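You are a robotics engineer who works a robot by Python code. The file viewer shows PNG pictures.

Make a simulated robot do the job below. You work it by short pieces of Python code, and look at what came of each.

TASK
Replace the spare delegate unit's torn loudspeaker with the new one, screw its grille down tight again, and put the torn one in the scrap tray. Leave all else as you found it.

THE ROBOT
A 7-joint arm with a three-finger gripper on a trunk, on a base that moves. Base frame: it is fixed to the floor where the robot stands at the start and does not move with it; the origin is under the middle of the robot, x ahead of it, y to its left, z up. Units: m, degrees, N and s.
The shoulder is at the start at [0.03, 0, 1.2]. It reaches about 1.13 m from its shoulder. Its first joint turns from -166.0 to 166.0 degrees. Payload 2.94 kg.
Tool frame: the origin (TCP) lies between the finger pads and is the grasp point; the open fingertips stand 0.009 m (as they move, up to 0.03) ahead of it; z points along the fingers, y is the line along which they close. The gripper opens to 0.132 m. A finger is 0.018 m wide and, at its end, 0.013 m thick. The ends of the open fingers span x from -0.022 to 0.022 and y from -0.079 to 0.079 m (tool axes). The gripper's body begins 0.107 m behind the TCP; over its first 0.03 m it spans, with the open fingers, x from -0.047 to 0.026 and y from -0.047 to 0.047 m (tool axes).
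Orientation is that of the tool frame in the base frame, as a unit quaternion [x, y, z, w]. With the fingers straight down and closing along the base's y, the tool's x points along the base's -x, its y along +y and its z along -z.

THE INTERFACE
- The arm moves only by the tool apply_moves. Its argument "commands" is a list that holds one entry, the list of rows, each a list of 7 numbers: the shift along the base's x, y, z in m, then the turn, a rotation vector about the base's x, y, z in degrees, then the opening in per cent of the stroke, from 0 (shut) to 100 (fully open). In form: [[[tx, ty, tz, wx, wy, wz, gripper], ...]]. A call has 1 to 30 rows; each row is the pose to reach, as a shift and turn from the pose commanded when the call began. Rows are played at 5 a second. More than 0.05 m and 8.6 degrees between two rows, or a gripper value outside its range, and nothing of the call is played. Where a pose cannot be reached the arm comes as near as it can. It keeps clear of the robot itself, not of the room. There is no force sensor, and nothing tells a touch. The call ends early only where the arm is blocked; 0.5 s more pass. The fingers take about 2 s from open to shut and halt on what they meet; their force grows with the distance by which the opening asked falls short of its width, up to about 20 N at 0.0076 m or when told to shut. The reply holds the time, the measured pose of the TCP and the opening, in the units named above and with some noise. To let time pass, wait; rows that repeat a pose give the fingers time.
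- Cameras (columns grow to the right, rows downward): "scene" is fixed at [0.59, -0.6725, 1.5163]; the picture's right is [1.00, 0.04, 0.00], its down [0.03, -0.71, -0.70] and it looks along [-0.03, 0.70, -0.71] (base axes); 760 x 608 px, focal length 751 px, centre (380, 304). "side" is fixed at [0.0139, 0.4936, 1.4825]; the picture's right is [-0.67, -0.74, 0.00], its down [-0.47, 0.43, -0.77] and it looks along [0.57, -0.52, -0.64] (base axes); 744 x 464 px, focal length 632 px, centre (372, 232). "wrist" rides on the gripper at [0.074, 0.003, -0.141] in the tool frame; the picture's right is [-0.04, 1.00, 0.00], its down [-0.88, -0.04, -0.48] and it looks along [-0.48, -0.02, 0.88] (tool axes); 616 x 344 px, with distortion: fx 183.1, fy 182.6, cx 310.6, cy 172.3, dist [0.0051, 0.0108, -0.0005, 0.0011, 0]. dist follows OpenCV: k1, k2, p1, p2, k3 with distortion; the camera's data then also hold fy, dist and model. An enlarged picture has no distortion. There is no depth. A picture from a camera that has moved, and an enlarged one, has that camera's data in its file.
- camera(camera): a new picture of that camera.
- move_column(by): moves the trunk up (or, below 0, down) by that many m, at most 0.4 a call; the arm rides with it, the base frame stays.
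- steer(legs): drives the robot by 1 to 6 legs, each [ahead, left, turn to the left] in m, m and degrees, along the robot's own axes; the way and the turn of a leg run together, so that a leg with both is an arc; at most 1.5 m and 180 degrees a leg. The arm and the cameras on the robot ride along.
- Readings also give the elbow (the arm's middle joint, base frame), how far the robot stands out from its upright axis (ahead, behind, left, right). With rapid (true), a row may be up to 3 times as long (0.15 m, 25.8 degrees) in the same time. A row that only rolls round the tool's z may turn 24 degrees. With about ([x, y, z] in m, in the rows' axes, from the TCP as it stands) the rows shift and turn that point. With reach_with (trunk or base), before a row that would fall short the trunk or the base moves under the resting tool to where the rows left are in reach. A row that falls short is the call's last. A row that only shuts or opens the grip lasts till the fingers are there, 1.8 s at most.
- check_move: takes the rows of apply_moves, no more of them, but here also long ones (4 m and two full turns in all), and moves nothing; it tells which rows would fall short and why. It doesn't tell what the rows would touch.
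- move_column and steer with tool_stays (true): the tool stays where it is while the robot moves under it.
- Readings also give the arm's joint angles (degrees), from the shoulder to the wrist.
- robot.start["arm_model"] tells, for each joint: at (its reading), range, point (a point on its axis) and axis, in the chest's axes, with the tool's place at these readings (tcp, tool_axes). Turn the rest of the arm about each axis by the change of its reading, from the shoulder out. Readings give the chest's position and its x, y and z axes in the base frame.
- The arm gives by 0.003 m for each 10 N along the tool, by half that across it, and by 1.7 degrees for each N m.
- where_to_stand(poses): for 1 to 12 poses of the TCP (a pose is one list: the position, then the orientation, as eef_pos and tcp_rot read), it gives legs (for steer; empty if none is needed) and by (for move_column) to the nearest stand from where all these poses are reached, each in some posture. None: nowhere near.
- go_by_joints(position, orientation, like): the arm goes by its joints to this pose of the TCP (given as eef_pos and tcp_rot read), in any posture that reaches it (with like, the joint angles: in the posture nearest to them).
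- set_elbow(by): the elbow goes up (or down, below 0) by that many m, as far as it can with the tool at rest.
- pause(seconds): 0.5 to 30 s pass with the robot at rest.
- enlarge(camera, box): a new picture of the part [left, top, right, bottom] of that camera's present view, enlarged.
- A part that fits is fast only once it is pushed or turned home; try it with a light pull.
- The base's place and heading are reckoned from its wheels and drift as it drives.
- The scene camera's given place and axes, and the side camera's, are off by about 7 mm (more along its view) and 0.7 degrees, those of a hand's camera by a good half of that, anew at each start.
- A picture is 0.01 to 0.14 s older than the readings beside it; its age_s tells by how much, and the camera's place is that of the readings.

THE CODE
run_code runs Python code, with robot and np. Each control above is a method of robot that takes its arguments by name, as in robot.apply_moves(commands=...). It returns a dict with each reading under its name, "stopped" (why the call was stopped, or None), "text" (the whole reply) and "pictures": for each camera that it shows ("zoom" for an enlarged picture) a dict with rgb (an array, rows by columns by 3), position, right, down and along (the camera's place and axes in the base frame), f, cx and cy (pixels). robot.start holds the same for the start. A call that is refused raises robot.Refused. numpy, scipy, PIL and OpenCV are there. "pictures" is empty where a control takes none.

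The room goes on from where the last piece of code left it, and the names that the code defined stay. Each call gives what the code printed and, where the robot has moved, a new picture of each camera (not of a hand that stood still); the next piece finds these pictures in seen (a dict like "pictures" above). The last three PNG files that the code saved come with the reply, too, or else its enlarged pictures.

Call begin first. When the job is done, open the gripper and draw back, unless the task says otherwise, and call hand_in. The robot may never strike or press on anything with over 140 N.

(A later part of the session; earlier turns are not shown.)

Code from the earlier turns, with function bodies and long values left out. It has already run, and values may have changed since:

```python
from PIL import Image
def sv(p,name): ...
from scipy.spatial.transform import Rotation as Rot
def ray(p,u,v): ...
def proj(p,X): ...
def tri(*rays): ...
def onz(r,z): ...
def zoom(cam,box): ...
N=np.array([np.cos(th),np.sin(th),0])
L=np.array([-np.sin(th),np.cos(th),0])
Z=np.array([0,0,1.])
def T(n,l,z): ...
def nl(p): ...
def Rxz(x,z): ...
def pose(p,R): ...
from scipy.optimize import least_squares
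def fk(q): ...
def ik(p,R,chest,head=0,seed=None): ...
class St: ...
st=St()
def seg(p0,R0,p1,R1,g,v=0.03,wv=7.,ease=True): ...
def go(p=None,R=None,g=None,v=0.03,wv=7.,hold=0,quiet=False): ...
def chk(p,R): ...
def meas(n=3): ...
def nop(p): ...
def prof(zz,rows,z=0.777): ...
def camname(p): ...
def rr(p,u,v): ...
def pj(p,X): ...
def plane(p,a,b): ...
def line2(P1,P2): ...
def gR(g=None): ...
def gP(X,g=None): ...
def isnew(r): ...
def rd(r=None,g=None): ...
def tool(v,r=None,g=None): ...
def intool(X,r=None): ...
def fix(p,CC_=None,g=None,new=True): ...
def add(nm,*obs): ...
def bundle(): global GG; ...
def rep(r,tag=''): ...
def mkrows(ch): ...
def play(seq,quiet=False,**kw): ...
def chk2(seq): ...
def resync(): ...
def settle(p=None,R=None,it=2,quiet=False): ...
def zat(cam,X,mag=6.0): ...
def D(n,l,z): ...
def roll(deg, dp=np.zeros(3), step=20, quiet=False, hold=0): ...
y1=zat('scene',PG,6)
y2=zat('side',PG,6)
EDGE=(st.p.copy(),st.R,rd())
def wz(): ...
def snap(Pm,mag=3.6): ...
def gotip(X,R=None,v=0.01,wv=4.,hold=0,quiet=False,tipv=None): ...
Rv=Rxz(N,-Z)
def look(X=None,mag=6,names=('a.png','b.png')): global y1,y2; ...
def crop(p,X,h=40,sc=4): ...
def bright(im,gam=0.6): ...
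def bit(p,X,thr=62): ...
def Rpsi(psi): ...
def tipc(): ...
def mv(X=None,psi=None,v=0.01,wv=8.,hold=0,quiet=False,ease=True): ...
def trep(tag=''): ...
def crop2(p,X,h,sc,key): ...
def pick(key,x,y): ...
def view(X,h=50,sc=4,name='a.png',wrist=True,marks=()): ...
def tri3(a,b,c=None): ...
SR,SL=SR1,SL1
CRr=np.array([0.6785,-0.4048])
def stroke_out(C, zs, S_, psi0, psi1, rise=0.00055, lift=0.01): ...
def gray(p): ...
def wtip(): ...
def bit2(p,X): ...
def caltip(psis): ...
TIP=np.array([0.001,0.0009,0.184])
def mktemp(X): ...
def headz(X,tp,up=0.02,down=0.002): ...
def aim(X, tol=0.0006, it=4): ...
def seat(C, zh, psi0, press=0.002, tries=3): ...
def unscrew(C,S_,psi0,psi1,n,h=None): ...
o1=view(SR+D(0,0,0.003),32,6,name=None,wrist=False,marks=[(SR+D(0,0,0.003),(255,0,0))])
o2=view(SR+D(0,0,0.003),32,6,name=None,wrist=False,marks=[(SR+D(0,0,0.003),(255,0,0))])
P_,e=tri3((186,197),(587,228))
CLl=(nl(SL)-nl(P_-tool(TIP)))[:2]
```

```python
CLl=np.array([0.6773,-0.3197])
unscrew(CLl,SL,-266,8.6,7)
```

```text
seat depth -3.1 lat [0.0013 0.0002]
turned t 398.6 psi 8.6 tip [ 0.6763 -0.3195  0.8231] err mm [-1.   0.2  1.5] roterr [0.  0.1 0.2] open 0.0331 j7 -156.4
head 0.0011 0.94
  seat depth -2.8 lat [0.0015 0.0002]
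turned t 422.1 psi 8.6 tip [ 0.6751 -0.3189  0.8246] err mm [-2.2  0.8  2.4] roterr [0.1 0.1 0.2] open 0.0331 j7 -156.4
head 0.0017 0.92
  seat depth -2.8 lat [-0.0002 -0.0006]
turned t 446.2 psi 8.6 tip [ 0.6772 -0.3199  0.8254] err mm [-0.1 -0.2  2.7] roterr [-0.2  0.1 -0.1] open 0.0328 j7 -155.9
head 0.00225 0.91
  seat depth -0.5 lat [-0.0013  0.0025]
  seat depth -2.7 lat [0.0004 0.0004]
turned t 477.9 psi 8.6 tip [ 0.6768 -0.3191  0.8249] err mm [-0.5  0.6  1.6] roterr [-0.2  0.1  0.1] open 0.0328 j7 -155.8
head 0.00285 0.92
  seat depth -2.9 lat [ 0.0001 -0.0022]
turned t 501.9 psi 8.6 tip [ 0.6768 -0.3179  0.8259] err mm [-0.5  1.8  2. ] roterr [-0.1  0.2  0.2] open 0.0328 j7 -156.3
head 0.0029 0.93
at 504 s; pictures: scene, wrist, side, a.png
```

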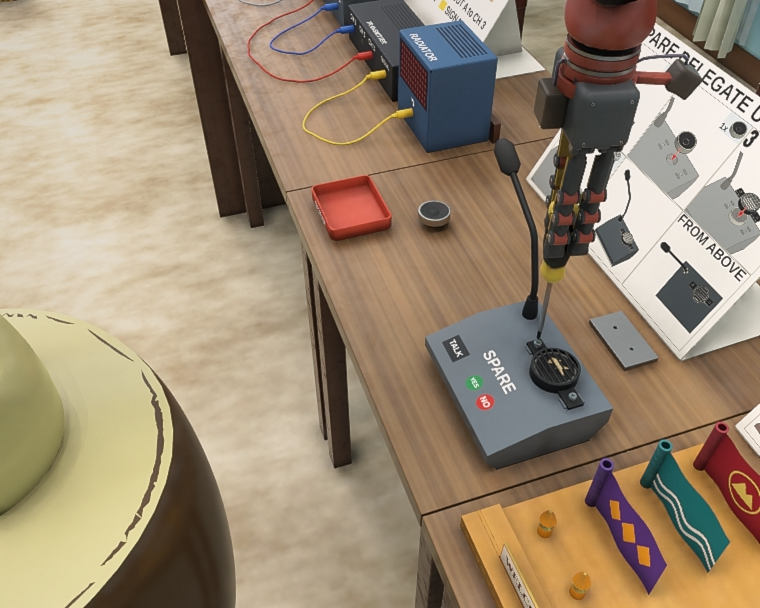

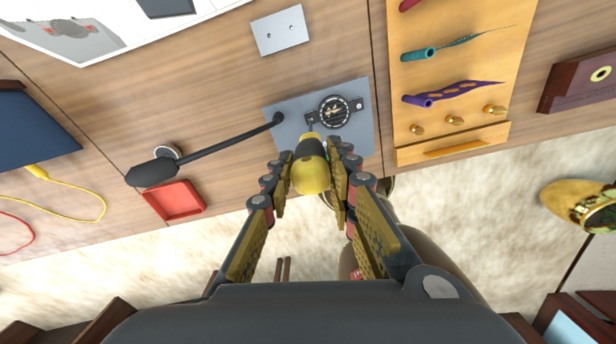

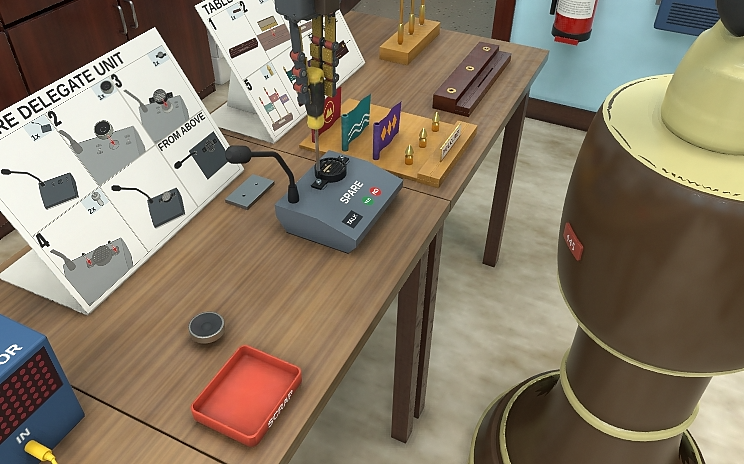

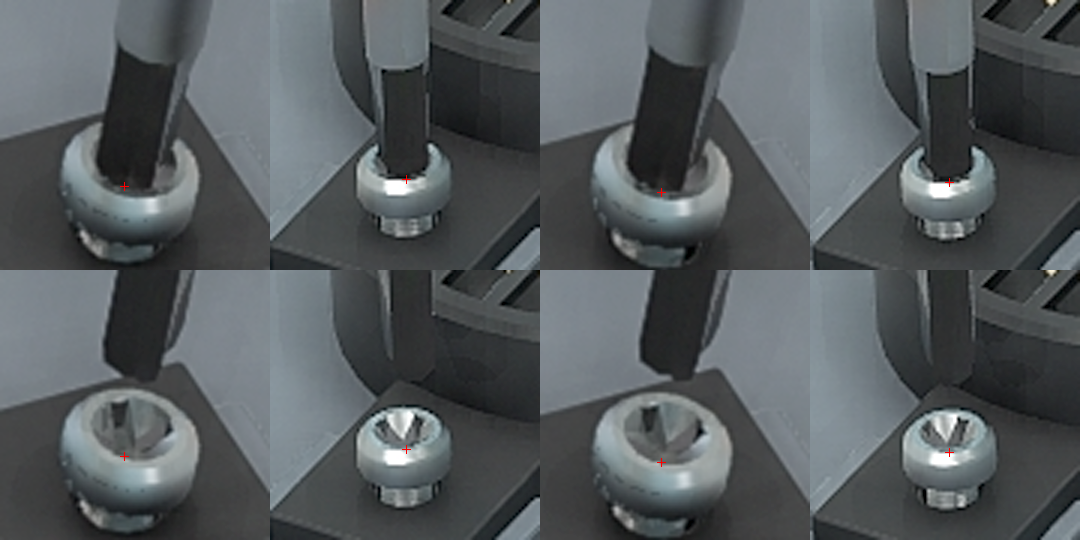

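```python
unscrew(CLl,SL,-266,8.6,1)
mv(T(*CLl,0.86),v=0.006)
sv(wz(),'c.png')
```

```text
seat depth -3.9 lat [0.0012 0.001 ]
turned t 524.2 psi 8.6 tip [ 0.6759 -0.3195  0.8252] err mm [-1.4  0.2  1.3] roterr [-0.3 -0.   0.3] open 0.0328 j7 -156.0
head 0.00285 0.93
 t 527.8 psi 8.6 tip [ 0.6767 -0.3189  0.86  ] err mm [-0.6  0.8  0. ] roterr [-0.2 -0.1 -0.1] open 0.0328 j7 -156.0
at 528 s; pictures: scene, wrist, side, a.png, c.png
```

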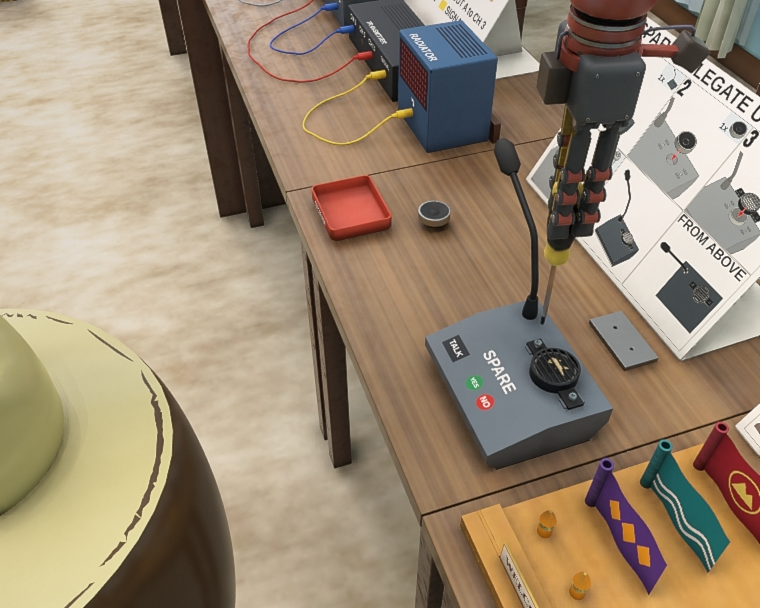

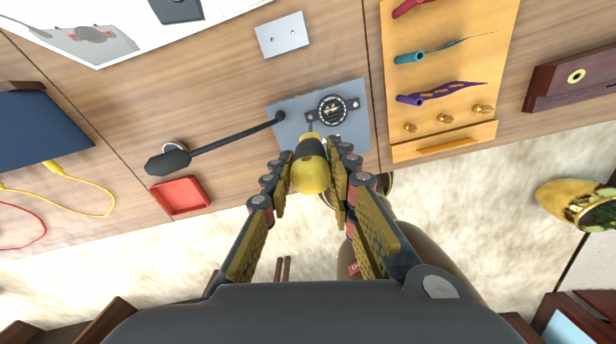

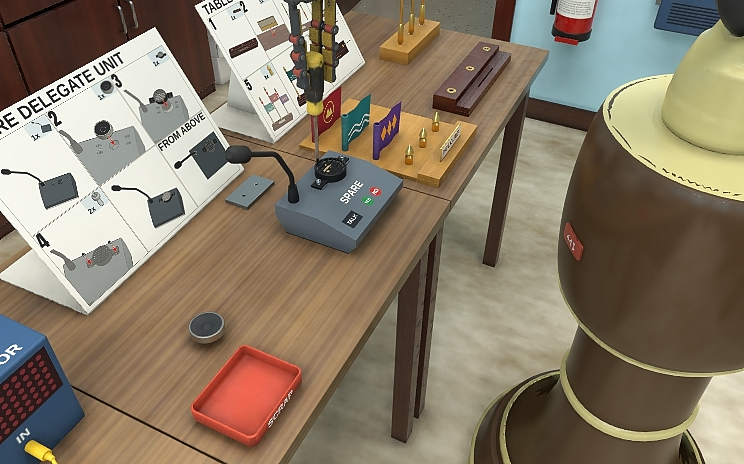

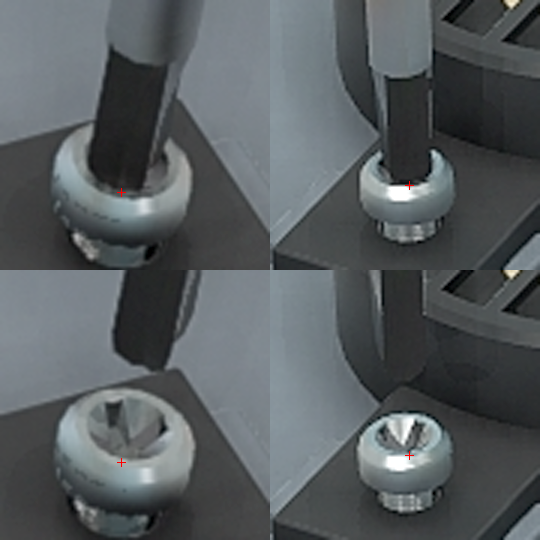

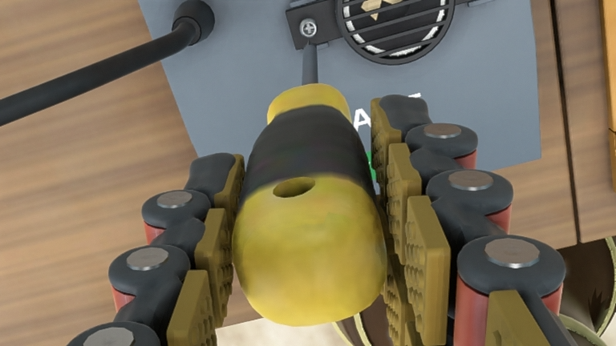

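```python
mv(T(0.57,-0.32,0.865),v=0.02,quiet=True)
mv(T(0.57,-0.10,0.865),v=0.025,quiet=True)
mv(T(0.57,-0.10,0.80),psi=21.1,v=0.015)
tipE=EDGE[0]+EDGE[1].apply(TIP);print(nl(tipE))
gotip(T(0.61,-0.10,0.775),Rxz(Z,N-0.7*Z),wv=2.5)
print(st.r['opening'])
gotip(tipE+D(0,0,0.004),Rot.from_rotvec(L*np.radians(4))*EDGE[1],wv=2,hold=1)
Pm=tool([0,0,0.085]);look(Pm,3.5)
```

```text
t 535.0 psi 21.1 tip [ 0.569  -0.0982  0.7991] err mm [-1.   1.8 -0.9] roterr [-0.3 -0.  -0.2] open 0.0328 j7 -143.8
[ 0.6235 -0.1055  0.7652]
 t 540.3 nl [ 0.4583 -0.0993  0.8803] err mm [-0.4 -0.2  0.6] rot err [-0.03  0.49  0.07] open 0.0328 q [-33.0, -9.9, 96.4, 74.3, -98.4, 49.6, -23.2] 
0.0328
 t 544.1 nl [ 0.4444 -0.0669  0.7919] err mm [-0.6  1.5 -1.8] rot err [-0.36 -0.1   0.28] open 0.0328 q [-44.3, 38.6, 88.9, 39.4, -88.5, 82.3, -13.7]
at 544 s; pictures: scene, wrist, side, a.png, b.png
```

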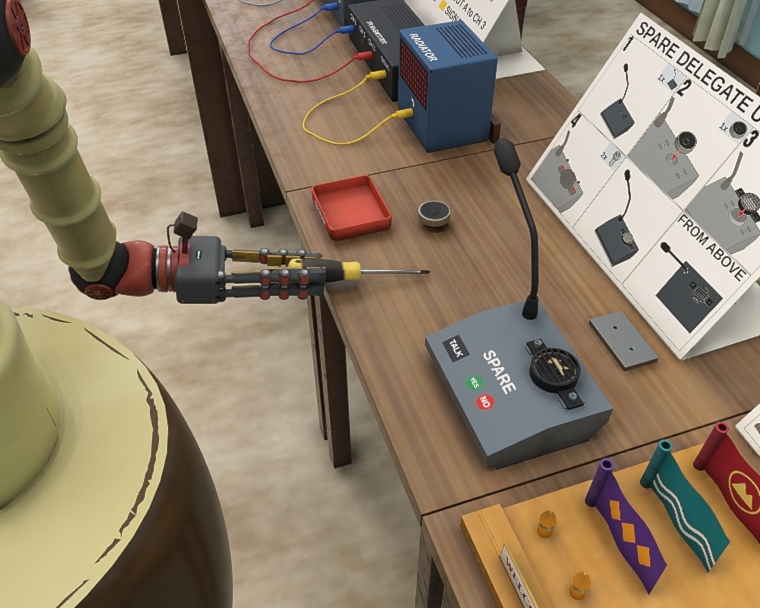

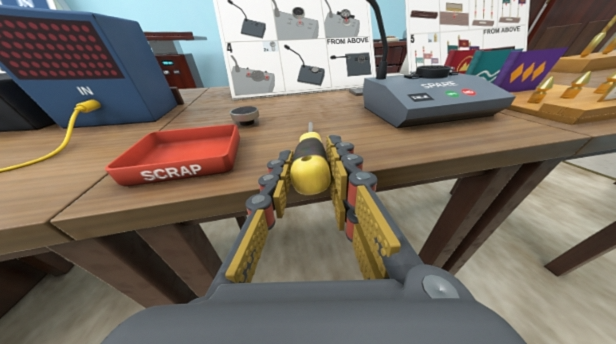

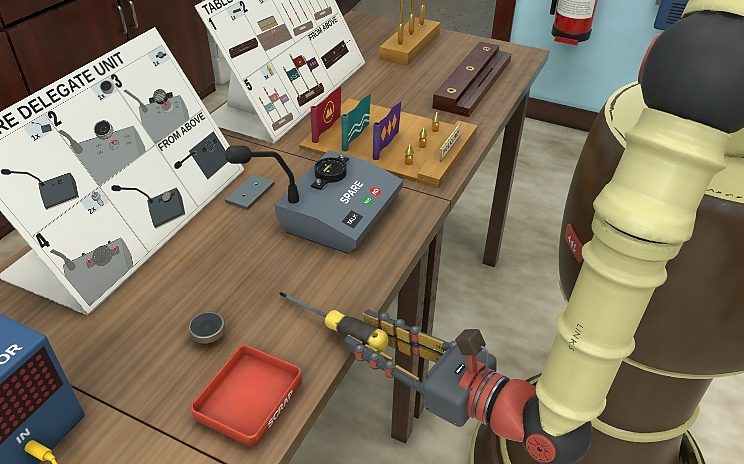

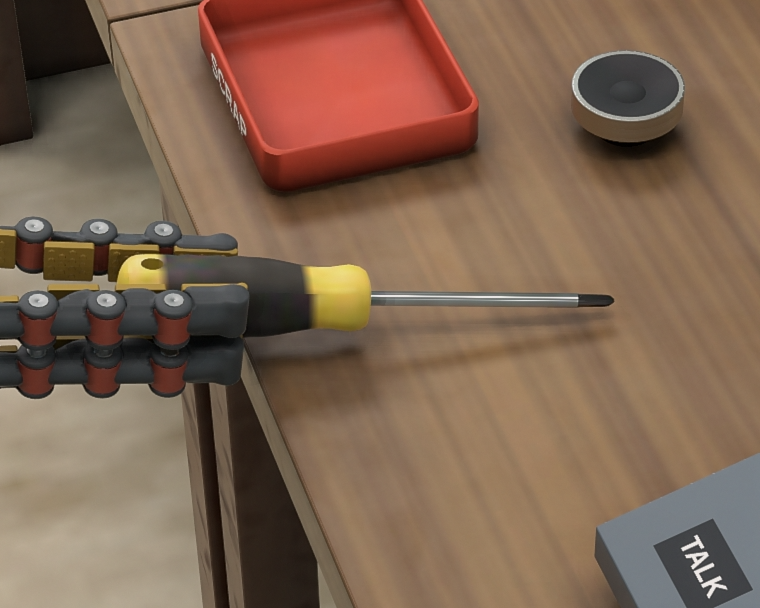

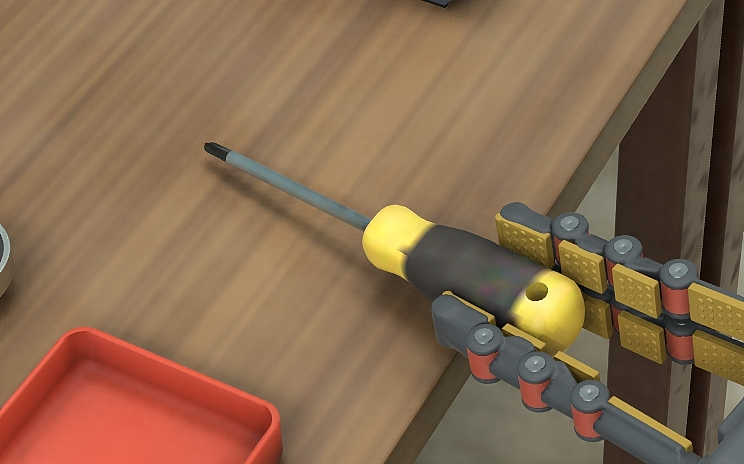

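```python
gotip(tipE+D(0.0005,0,0.003),EDGE[1],v=0.003,wv=1,hold=1)
go(EDGE[0]+D(0.0005,0,-0.0003),EDGE[1],v=0.001,hold=2)
go(g=30,hold=4)
rep(robot.pause(seconds=1.0))
look(Pm,3.5)
```

```text
t 546.0 nl [ 0.4441 -0.0661  0.7801] err mm [-0.1  2.3 -0. ] rot err [-0.29  0.05 -0.04] open 0.0328 q [-44.6, 45.4, 86.7, 35.6, -88.7, 86.1, -12.1] 
 t 547.7 nl [ 0.445  -0.0689  0.7776] err mm [ 0.8 -0.5  0.8] rot err [-0.32 -0.02 -0.35] open 0.0328 q [-44.5, 46.3, 86.4, 35.1, -88.8, 86.2, -11.9] 
 t 549.3 nl [ 0.4448 -0.0686  0.7761] err mm [ 0.6 -0.2 -0.7] rot err [-0.38  0.08 -0.44] open 0.0402 q [-44.5, 46.4, 86.3, 35.1, -88.8, 86.2, -12.1] 
 t 550.3 nl [ 0.4448 -0.0686  0.7761] err mm [ 0.6 -0.2 -0.7] rot err [-0.38  0.08 -0.44] open 0.0402 q [-44.5, 46.4, 86.3, 35.1, -88.8, 86.2, -12.1]
at 550 s; pictures: scene, wrist, side, a.png, b.png
```

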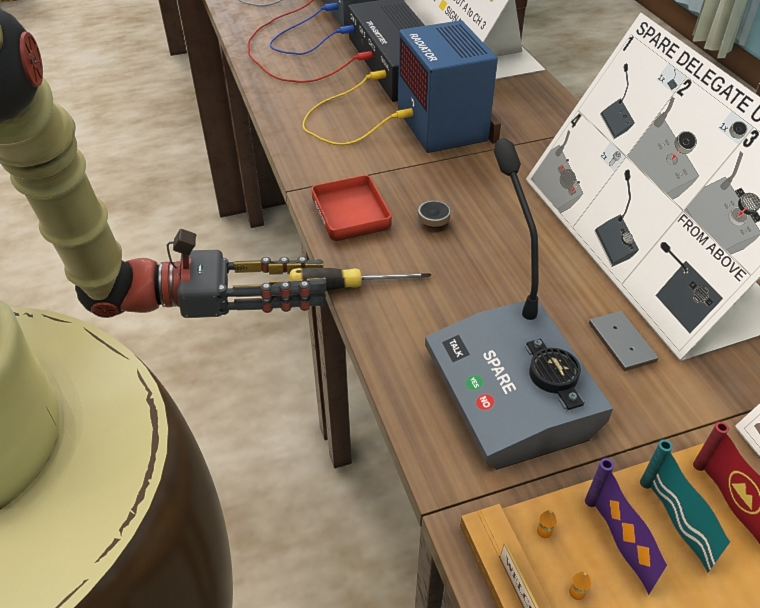

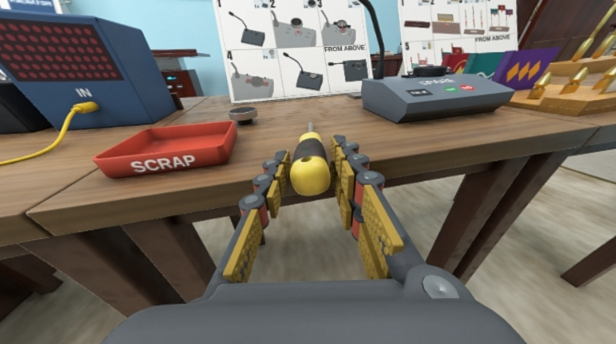

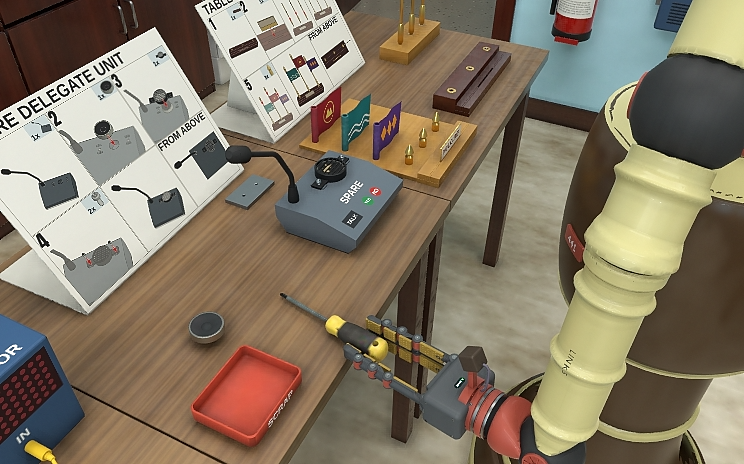

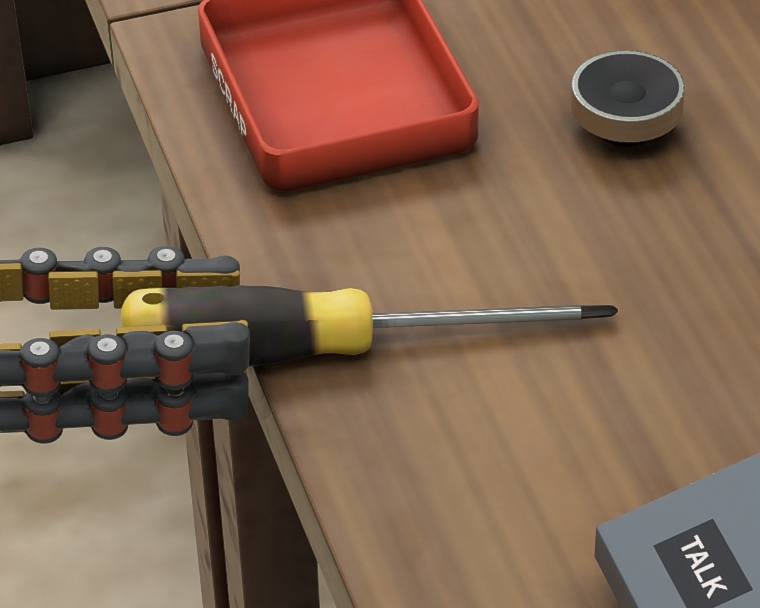

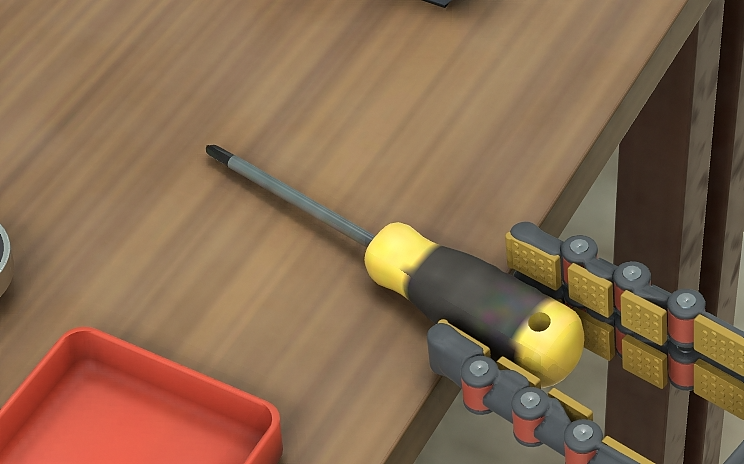

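```python
go(g=42,hold=3)
go(st.p-EDGE[1].apply([0,0,0.065]),v=0.01)
go(st.p+D(0,0,0.07),v=0.02)
go(T(0.46,-0.08,0.91),Rxz(Z,N-0.2*Z),v=0.02)
go(T(0.52,-0.09,0.97),Rv,wv=4)
roll(90,step=15)
go(T(0.56,-0.36,0.97),g=60)
go(T(0.677,-0.3606,0.91),v=0.02)
rep(robot.pause(seconds=0.5))
GC=T(0.677,-0.3606,0.8315)
z3=zat('wrist',GC,3.2);sv(z3,'c.png')
look(GC,6)
```

```text
t 551.7 nl [ 0.4448 -0.0689  0.777 ] err mm [ 0.6 -0.5  0.2] rot err [ 0.07 -0.14 -0.29] open 0.0548 q [-44.5, 46.5, 86.4, 34.9, -88.8, 86.3, -11.6] 
 t 554.0 nl [ 0.3801 -0.0549  0.7813] err mm [-0.6  0.7 -0.1] rot err [ 0.09 -0.06 -0.13] open 0.0548 q [-53.2, 46.0, 85.5, 36.0, -80.3, 88.1, -11.7] 
 t 555.6 nl [ 0.3803 -0.0545  0.8511] err mm [-0.3  1.1 -0.3] rot err [-0.06 -0.02 -0.13] open 0.0548 q [-53.2, 31.6, 88.6, 45.6, -80.3, 88.3, -13.6] 
 t 557.6 nl [ 0.4585 -0.0781  0.9101] err mm [-1.5  1.9  0.1] rot err [-0.02  0.06  0.07] open 0.0548 q [-40.3, 6.1, 94.9, 66.4, -102.9, 75.6, -12.2] 
 t 562.2 nl [ 0.519  -0.0887  0.9709] err mm [-1.   1.3  0.9] rot err [-0.07  0.27 -0.05] open 0.0548 q [-5.1, 23.5, 20.1, 102.1, 0.2, 34.3, -140.8] 
 t 564.0 nl [ 0.5187 -0.0885  0.9712] err mm [-1.3  1.5  1.2] rot err [-0.33  0.09 -0.05] open 0.0548 q [-5.2, 22.8, 21.2, 101.5, -0.3, 34.4, -50.3] 
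 t 567.5 nl [ 0.56   -0.3596  0.9705] err mm [-0.   0.4  0.5] rot err [-0.1  -0.04 -0.05] open 0.0787 q [25.0, 14.1, 25.4, 111.8, -0.1, 28.5, -80.7] 
 t 569.8 nl [ 0.6751 -0.3599  0.9113] err mm [-1.9  0.7  1.3] rot err [-0.17  0.05 -0.05] open 0.0787 q [26.9, 31.1, 23.2, 93.4, 0.0, 32.1, -82.7] 
 t 570.3 nl [ 0.6752 -0.36    0.9111] err mm [-1.8  0.6  1.1] rot err [-0.17  0.05 -0.05] open 0.0787 q [26.9, 31.1, 23.3, 93.4, 0.0, 32.0, -82.7]
at 570 s; pictures: scene, wrist, side, c.png, a.png, b.png
```

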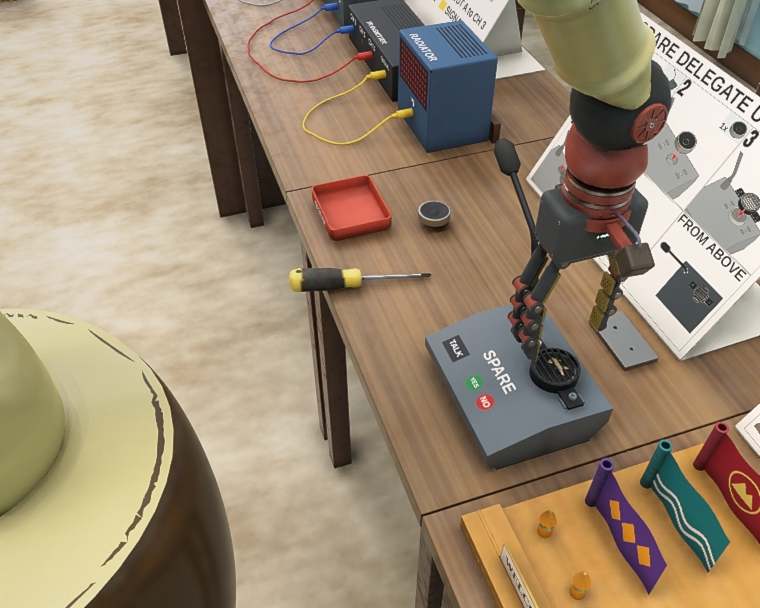

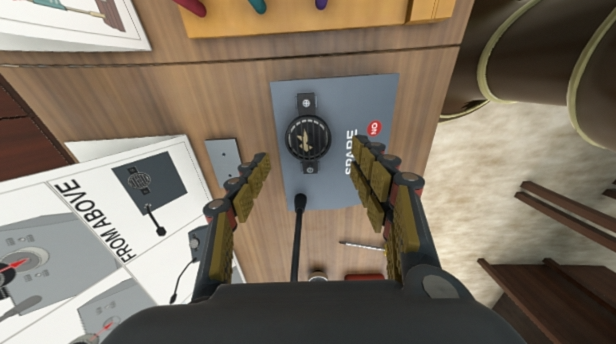

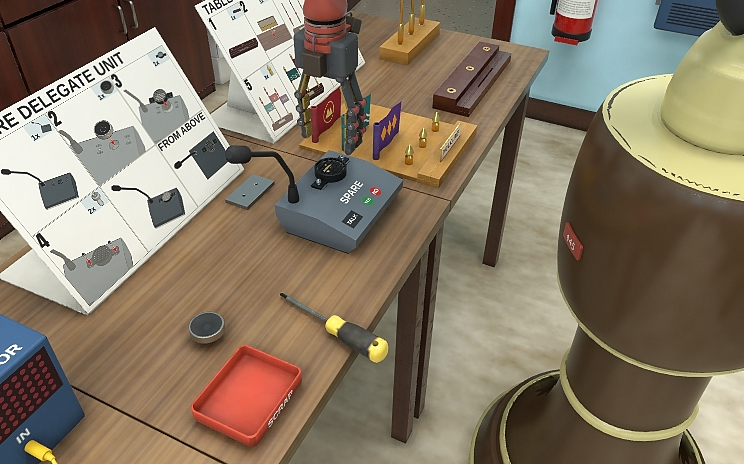

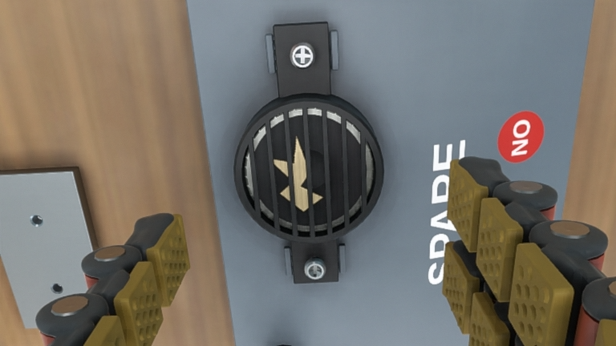

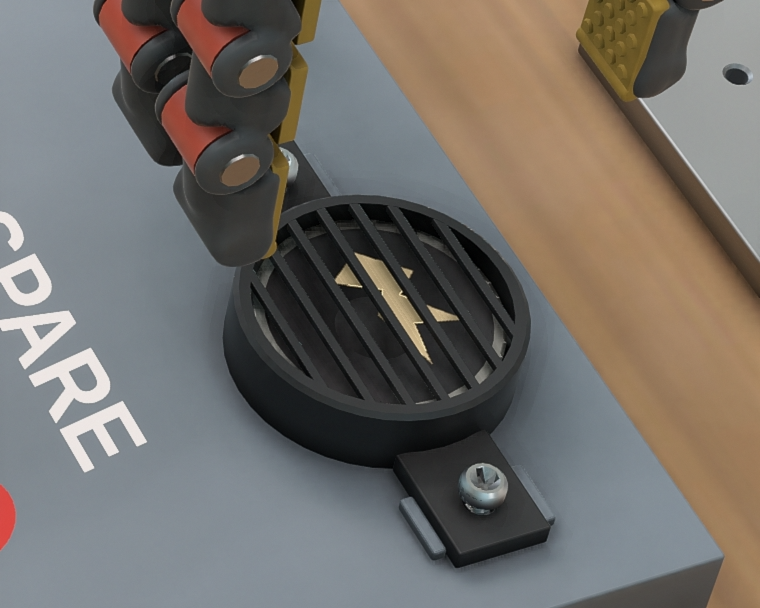

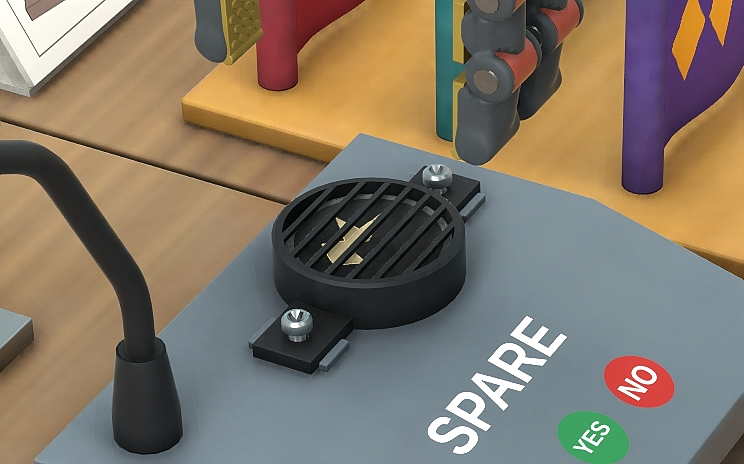

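```python
def fitcirc(obs,X0,r0):
    def f(x):
        return [np.linalg.norm(onz(rr(p,*uv),x[2])[:2]-x[:2])-x[3] for p,pts in obs for uv in pts]
    s=least_squares(f,np.r_[X0,r0]);print('circle',nl(s.x[:3]),'dia',round(2*s.x[3],4),'res',np.round(np.array(s.fun)*1000,1));return s.x[:3],s.x[3]
GC,GRad=fitcirc([(y1,[(232,290),(531,320),(360,195),(400,420)]),(y2,[(272,235),(466,232),(370,178),(370,290)])],GC,0.028)
_=fitcirc([(y1,[(223,340),(385,467),(290,441),(480,435)]),(y2,[(370,329),(466,274),(420,320)])],GC,0.028)
print('tab corner R top',nl(tri(rr(y1,455,552),rr(y2,481,182))[0]))
print('unit corner',nl(tri(rr(y1,724,558),rr(y2,360,133))[0]))
print('wrist centre',nl(onz(rr(z3,309,172),GC[2])),'screws',nl(onz(rr(z3,302,56),0.8283)),nl(onz(rr(z3,315,270),0.8283)))
```

```text
circle [ 0.6772 -0.3604  0.831 ] dia 0.0581 res [-0.2  0.4 -0.1 -0.5 -0.4  0.2  0.2  0.4]
circle [ 0.6764 -0.3606  0.8161] dia 0.0561 res [-0.1 -0.1  0.1 -0.   0.1  0.1 -0.1]
tab corner R top [ 0.6674 -0.4127  0.8212]
unit corner [ 0.7186 -0.4271  0.8153]
wrist centre [ 0.6765 -0.3607  0.831 ] screws [ 0.6769 -0.4028  0.8283] [ 0.6763 -0.3168  0.8283]
at 570 s; pictures: none, as the robot has not moved
```

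```python
Rq=Rxz(-L,-Z)
PGR=T(0.6775,-0.3618,0.8478)
go(PGR+D(0,0,0.02),Rq,g=56,v=0.01)
go(PGR,v=0.005,hold=1);settle(PGR,Rq)
z3=zoom('wrist',[220,90,400,230]);sv(z3,'c.png')
look(GC+D(0,0,0.005),6)
```

```text
t 572.0 nl [ 0.6761 -0.3606  0.8681] err mm [-1.4  1.2  0.3] rot err [-0.07  0.12  0.11] open 0.0742 q [26.9, 35.0, 24.7, 91.4, 0.0, 28.9, -82.8] 
 t 573.6 nl [ 0.6781 -0.3601  0.8465] err mm [ 0.6  1.7 -1.3] rot err [-0.07  0.12  0.11] open 0.0742 q [27.0, 37.0, 25.3, 90.2, 0.1, 27.4, -82.9] 
 t 575.0 nl [ 0.6774 -0.3601  0.8475] err mm [-0.4  2.4 -0.1] rot err [-0.06  0.26  0.27] open 0.0742 q [27.0, 37.0, 25.3, 90.1, 0.0, 27.5, -82.8]
at 575 s; pictures: scene, wrist, side, c.png, a.png, b.png
```

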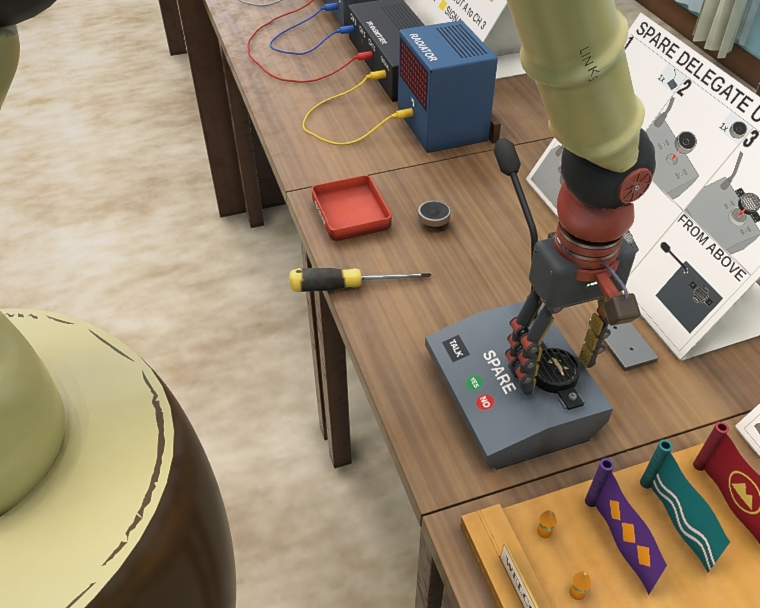

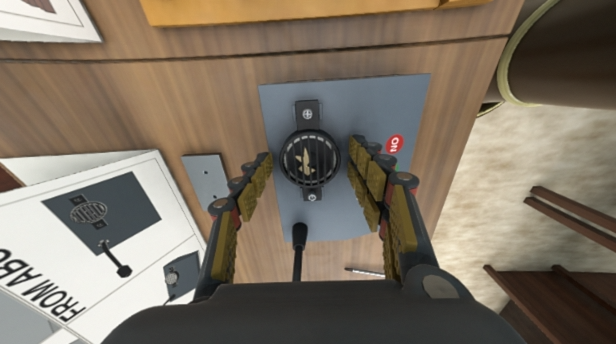

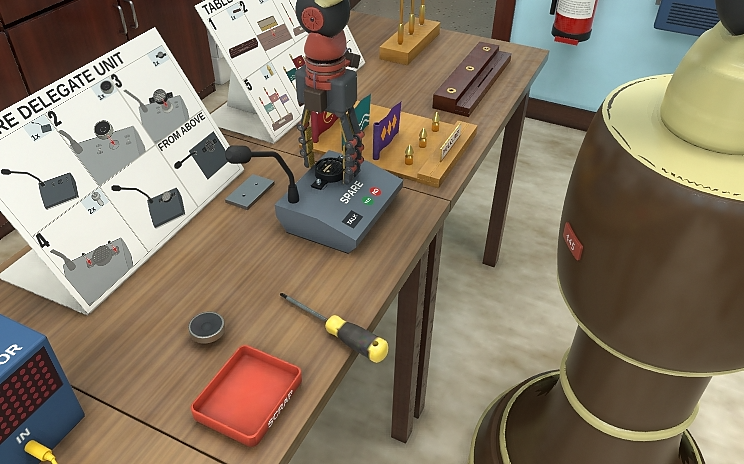

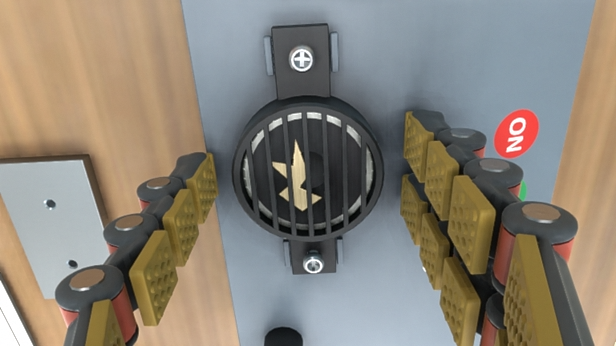

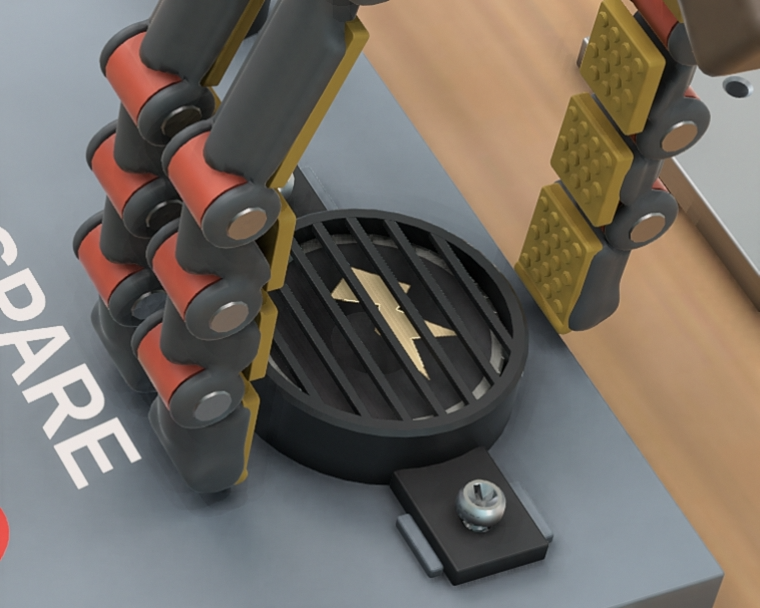

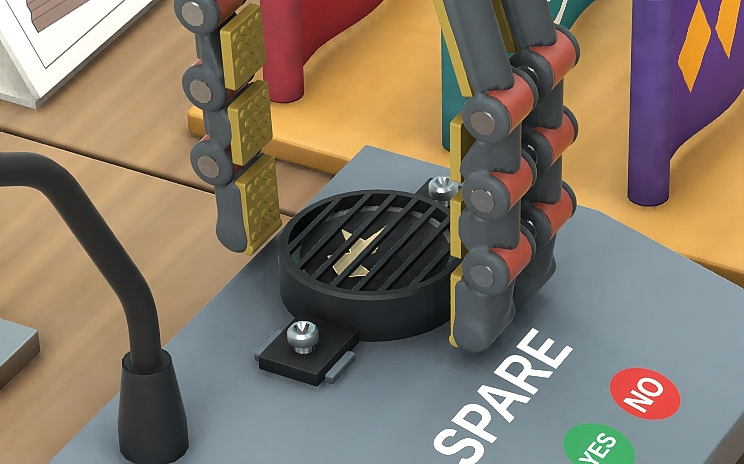

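```python
a=tri(rr(y1,565,333),rr(y2,281,226));b=tri(rr(y1,514,267),rr(y2,250,254));print(nl(a[0]),a[1],nl(b[0]),b[1],'mid',nl((a[0]+b[0])/2),intool((a[0]+b[0])/2))
print('grille in tool (wrist)',intool(onz(rr(z3,308,171),0.831)))
```

```text
[ 0.7156 -0.3687  0.8211] [0.0007 0.0007] [ 0.7149 -0.3504  0.8217] [0. 0.] mid [ 0.7152 -0.3596  0.8214] [-0.0005 -0.0379  0.026 ]
grille in tool (wrist) [0.0038 0.0007 0.0165]
at 575 s; pictures: none, as the robot has not moved
```

```python
go(st.p+D(0,-0.001,0),hold=1,quiet=True)
go(g=0,hold=2)
st.r=robot.pause(seconds=0.5)
GGRASP=(st.p.copy(),st.R,rd())
look(GC+D(0,0,0.005),6,names=None);GY=(y1,y2)
go(st.p+D(0,0,0.006),v=0.0015,hold=1)
look(GC+D(0,0,0.005),6)
```

```text
t 577.5 nl [ 0.6792 -0.3631  0.8479] err mm [1.3 0.4 0.3] rot err [-0.06  0.26  0.27] open 0.0567 q [27.2, 36.9, 25.3, 90.1, -0.1, 27.5, -83.1] 
 t 579.7 nl [ 0.6771 -0.3628  0.8543] err mm [-0.7  0.7  0.7] rot err [-0.06  0.26  0.27] open 0.0567 q [27.1, 36.4, 25.2, 90.4, -0.1, 27.9, -82.9]
at 580 s; pictures: scene, wrist, side, a.png, b.png
```

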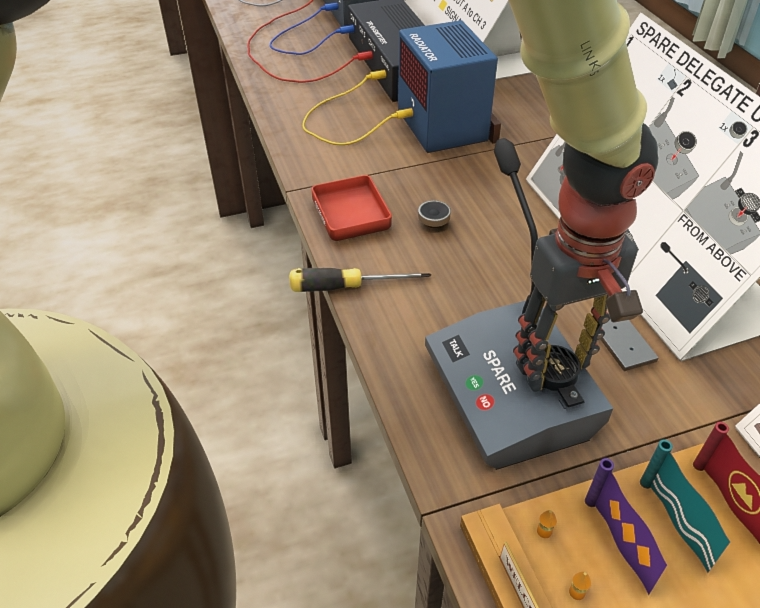

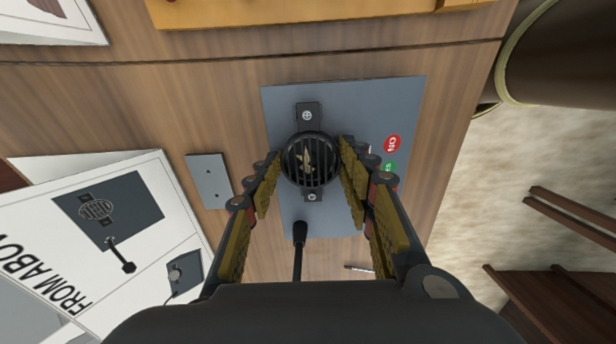

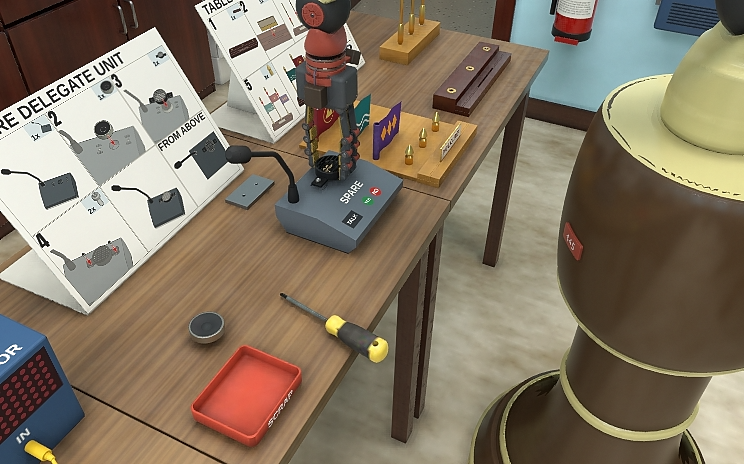

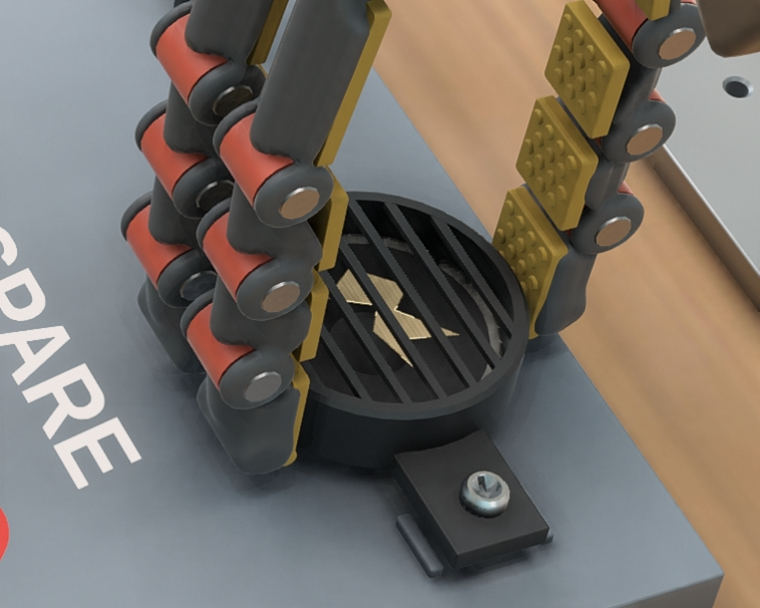

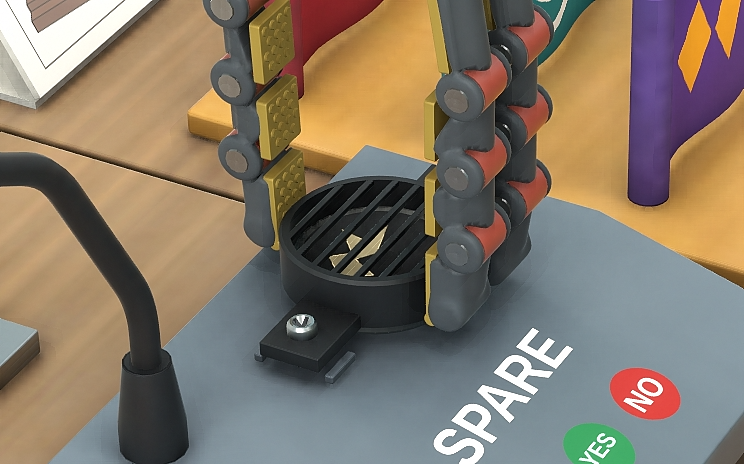

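```python
go(st.p+D(0,0,0.016),v=0.002)
go(st.p+D(0,0,0.035),v=0.008)
go(st.p+D(-0.08,0,0.0),v=0.012)
st.r=robot.pause(seconds=0.5)
look(T(0.66,-0.36,0.835),4.5)
z3=zoom('wrist',[220,90,400,230]);sv(z3,'c.png')
```

```text
t 582.0 nl [ 0.6772 -0.3621  0.869 ] err mm [-0.6  1.4 -0.6] rot err [-0.03  0.42  0.27] open 0.0567 q [27.2, 34.9, 24.8, 91.1, 0.0, 29.1, -83.0] 
 t 583.7 nl [ 0.6773 -0.3619  0.9052] err mm [-0.5  1.6  0.6] rot err [-0.06  0.26  0.27] open 0.0567 q [27.1, 31.5, 23.8, 92.6, -0.1, 32.0, -82.9] 
 t 585.9 nl [ 0.5967 -0.3626  0.9059] err mm [-1.1  0.9  1.4] rot err [-0.06  0.26  0.27] open 0.0567 q [26.0, 23.3, 28.1, 103.7, -0.1, 24.9, -81.8]
at 586 s; pictures: scene, wrist, side, a.png, b.png, c.png
```

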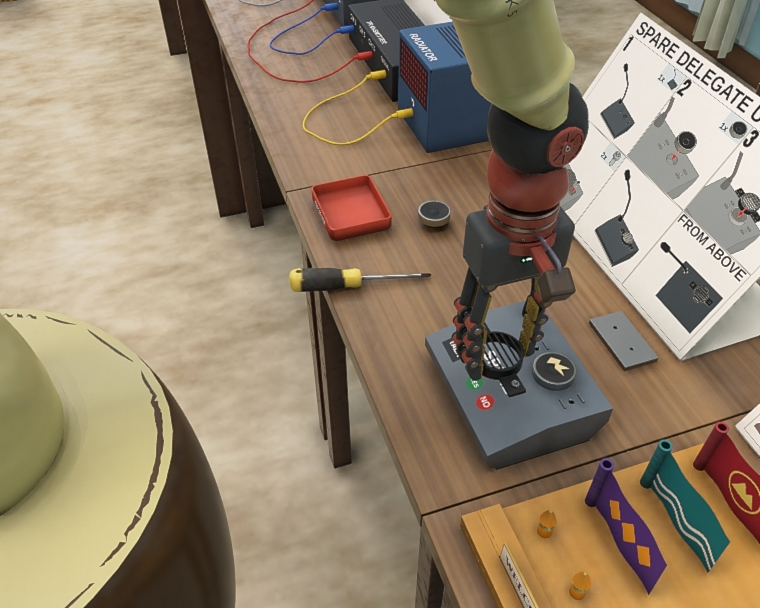

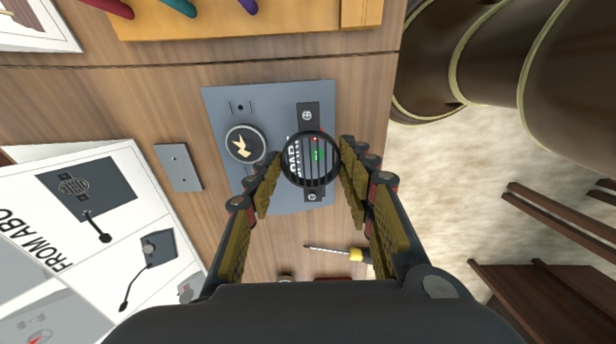

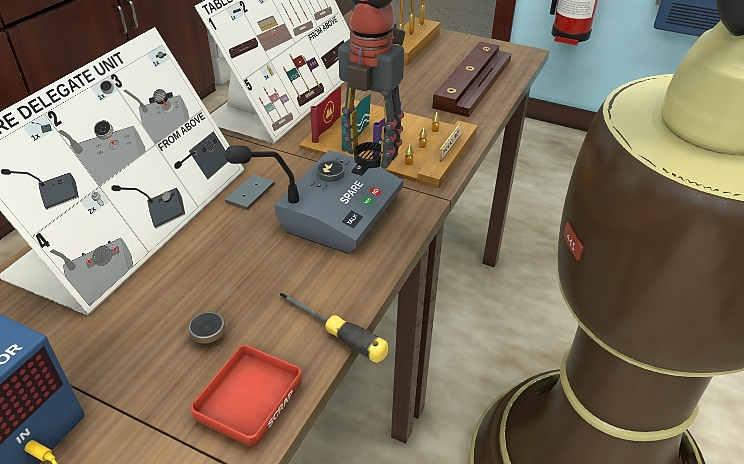

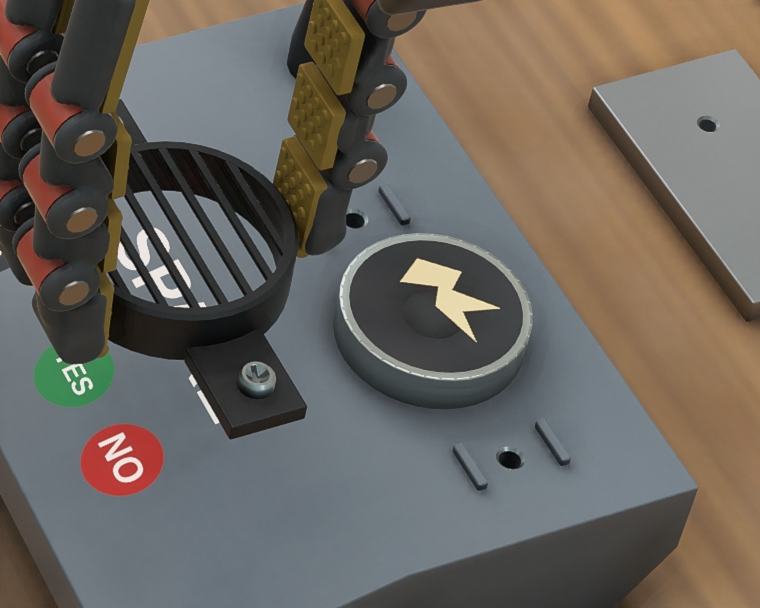

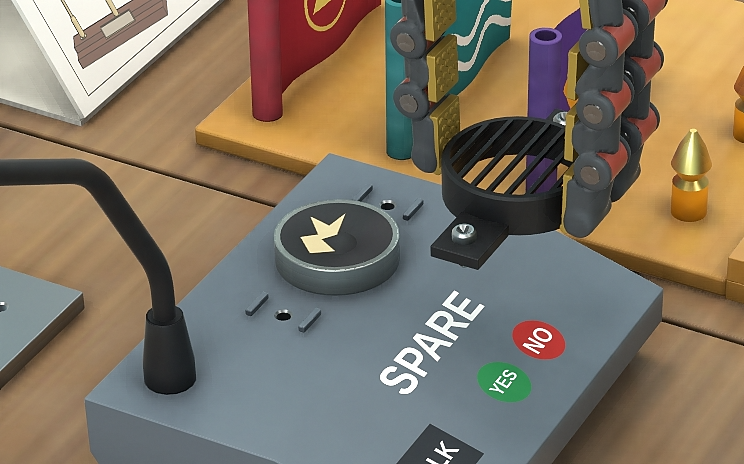

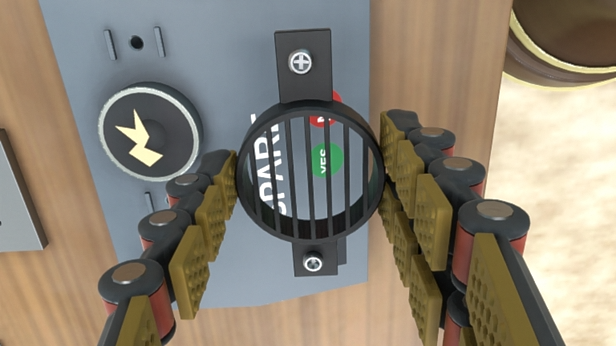

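```python
HR,e=tri(rr(y1,510,458),rr(y2,388,205));print('HR',nl(HR),e)
HL,e=tri(rr(y1,355,218),rr(y2,283,315));print('HL',nl(HL),e)
SPK,SRad=fitcirc([(y1,[(340,294),(533,320),(425,234),(445,381)]),(y2,[(274,238),(399,234),(337,199),(337,273)])],GC,0.022)
a=tri(rr(y1,258,375),rr(y2,563,118));print('screw R in tool',intool(a[0]),a[1])
go(T(0.59,-0.36,0.95),v=0.015)
go(T(0.59,-0.03,0.95),v=0.02)
go(T(0.778,-0.03,0.95),v=0.02)
go(T(0.778,-0.03,0.812),v=0.012)
look(tool([0,0,0.03]),6)
```

```text
HR [ 0.6775 -0.4035  0.8161] [0.0002 0.0002]
HL [ 0.6771 -0.3175  0.8163] [0.0001 0.0001]
circle [ 0.677  -0.3603  0.8277] dia 0.0503 res [-0.4  0.1 -0.1 -0.4 -0.5 -0.   0.5  0.8]
screw R in tool [ 0.0401 -0.0017  0.024 ] [0. 0.]
 t 588.2 nl [ 0.5892 -0.359   0.9496] err mm [-0.8  1.  -0.4] rot err [-0.06  0.26  0.27] open 0.0567 q [25.5, 18.3, 26.6, 106.3, 0.0, 28.9, -81.3] 
 t 593.2 nl [ 0.5898 -0.0291  0.9488] err mm [-0.2  0.9 -1.2] rot err [0.1  0.22 0.27] open 0.0567 q [-5.3, 33.2, 20.6, 85.2, 0.2, 40.8, -50.6] 
 t 596.7 nl [ 0.7778 -0.0293  0.9503] err mm [-0.2  0.7  0.3] rot err [ 0.29 -0.06  0.27] open 0.0567 q [3.4, 56.0, 9.4, 55.4, 0.1, 58.5, -59.2] 
 t 599.9 nl [ 0.7766 -0.0308  0.8114] err mm [-1.4 -0.8 -0.6] rot err [ 0.13 -0.03  0.27] open 0.0567 q [3.4, 66.9, 11.8, 49.9, 0.1, 50.7, -59.2]
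at 600 s; pictures: scene, wrist, side, a.png, b.png
```

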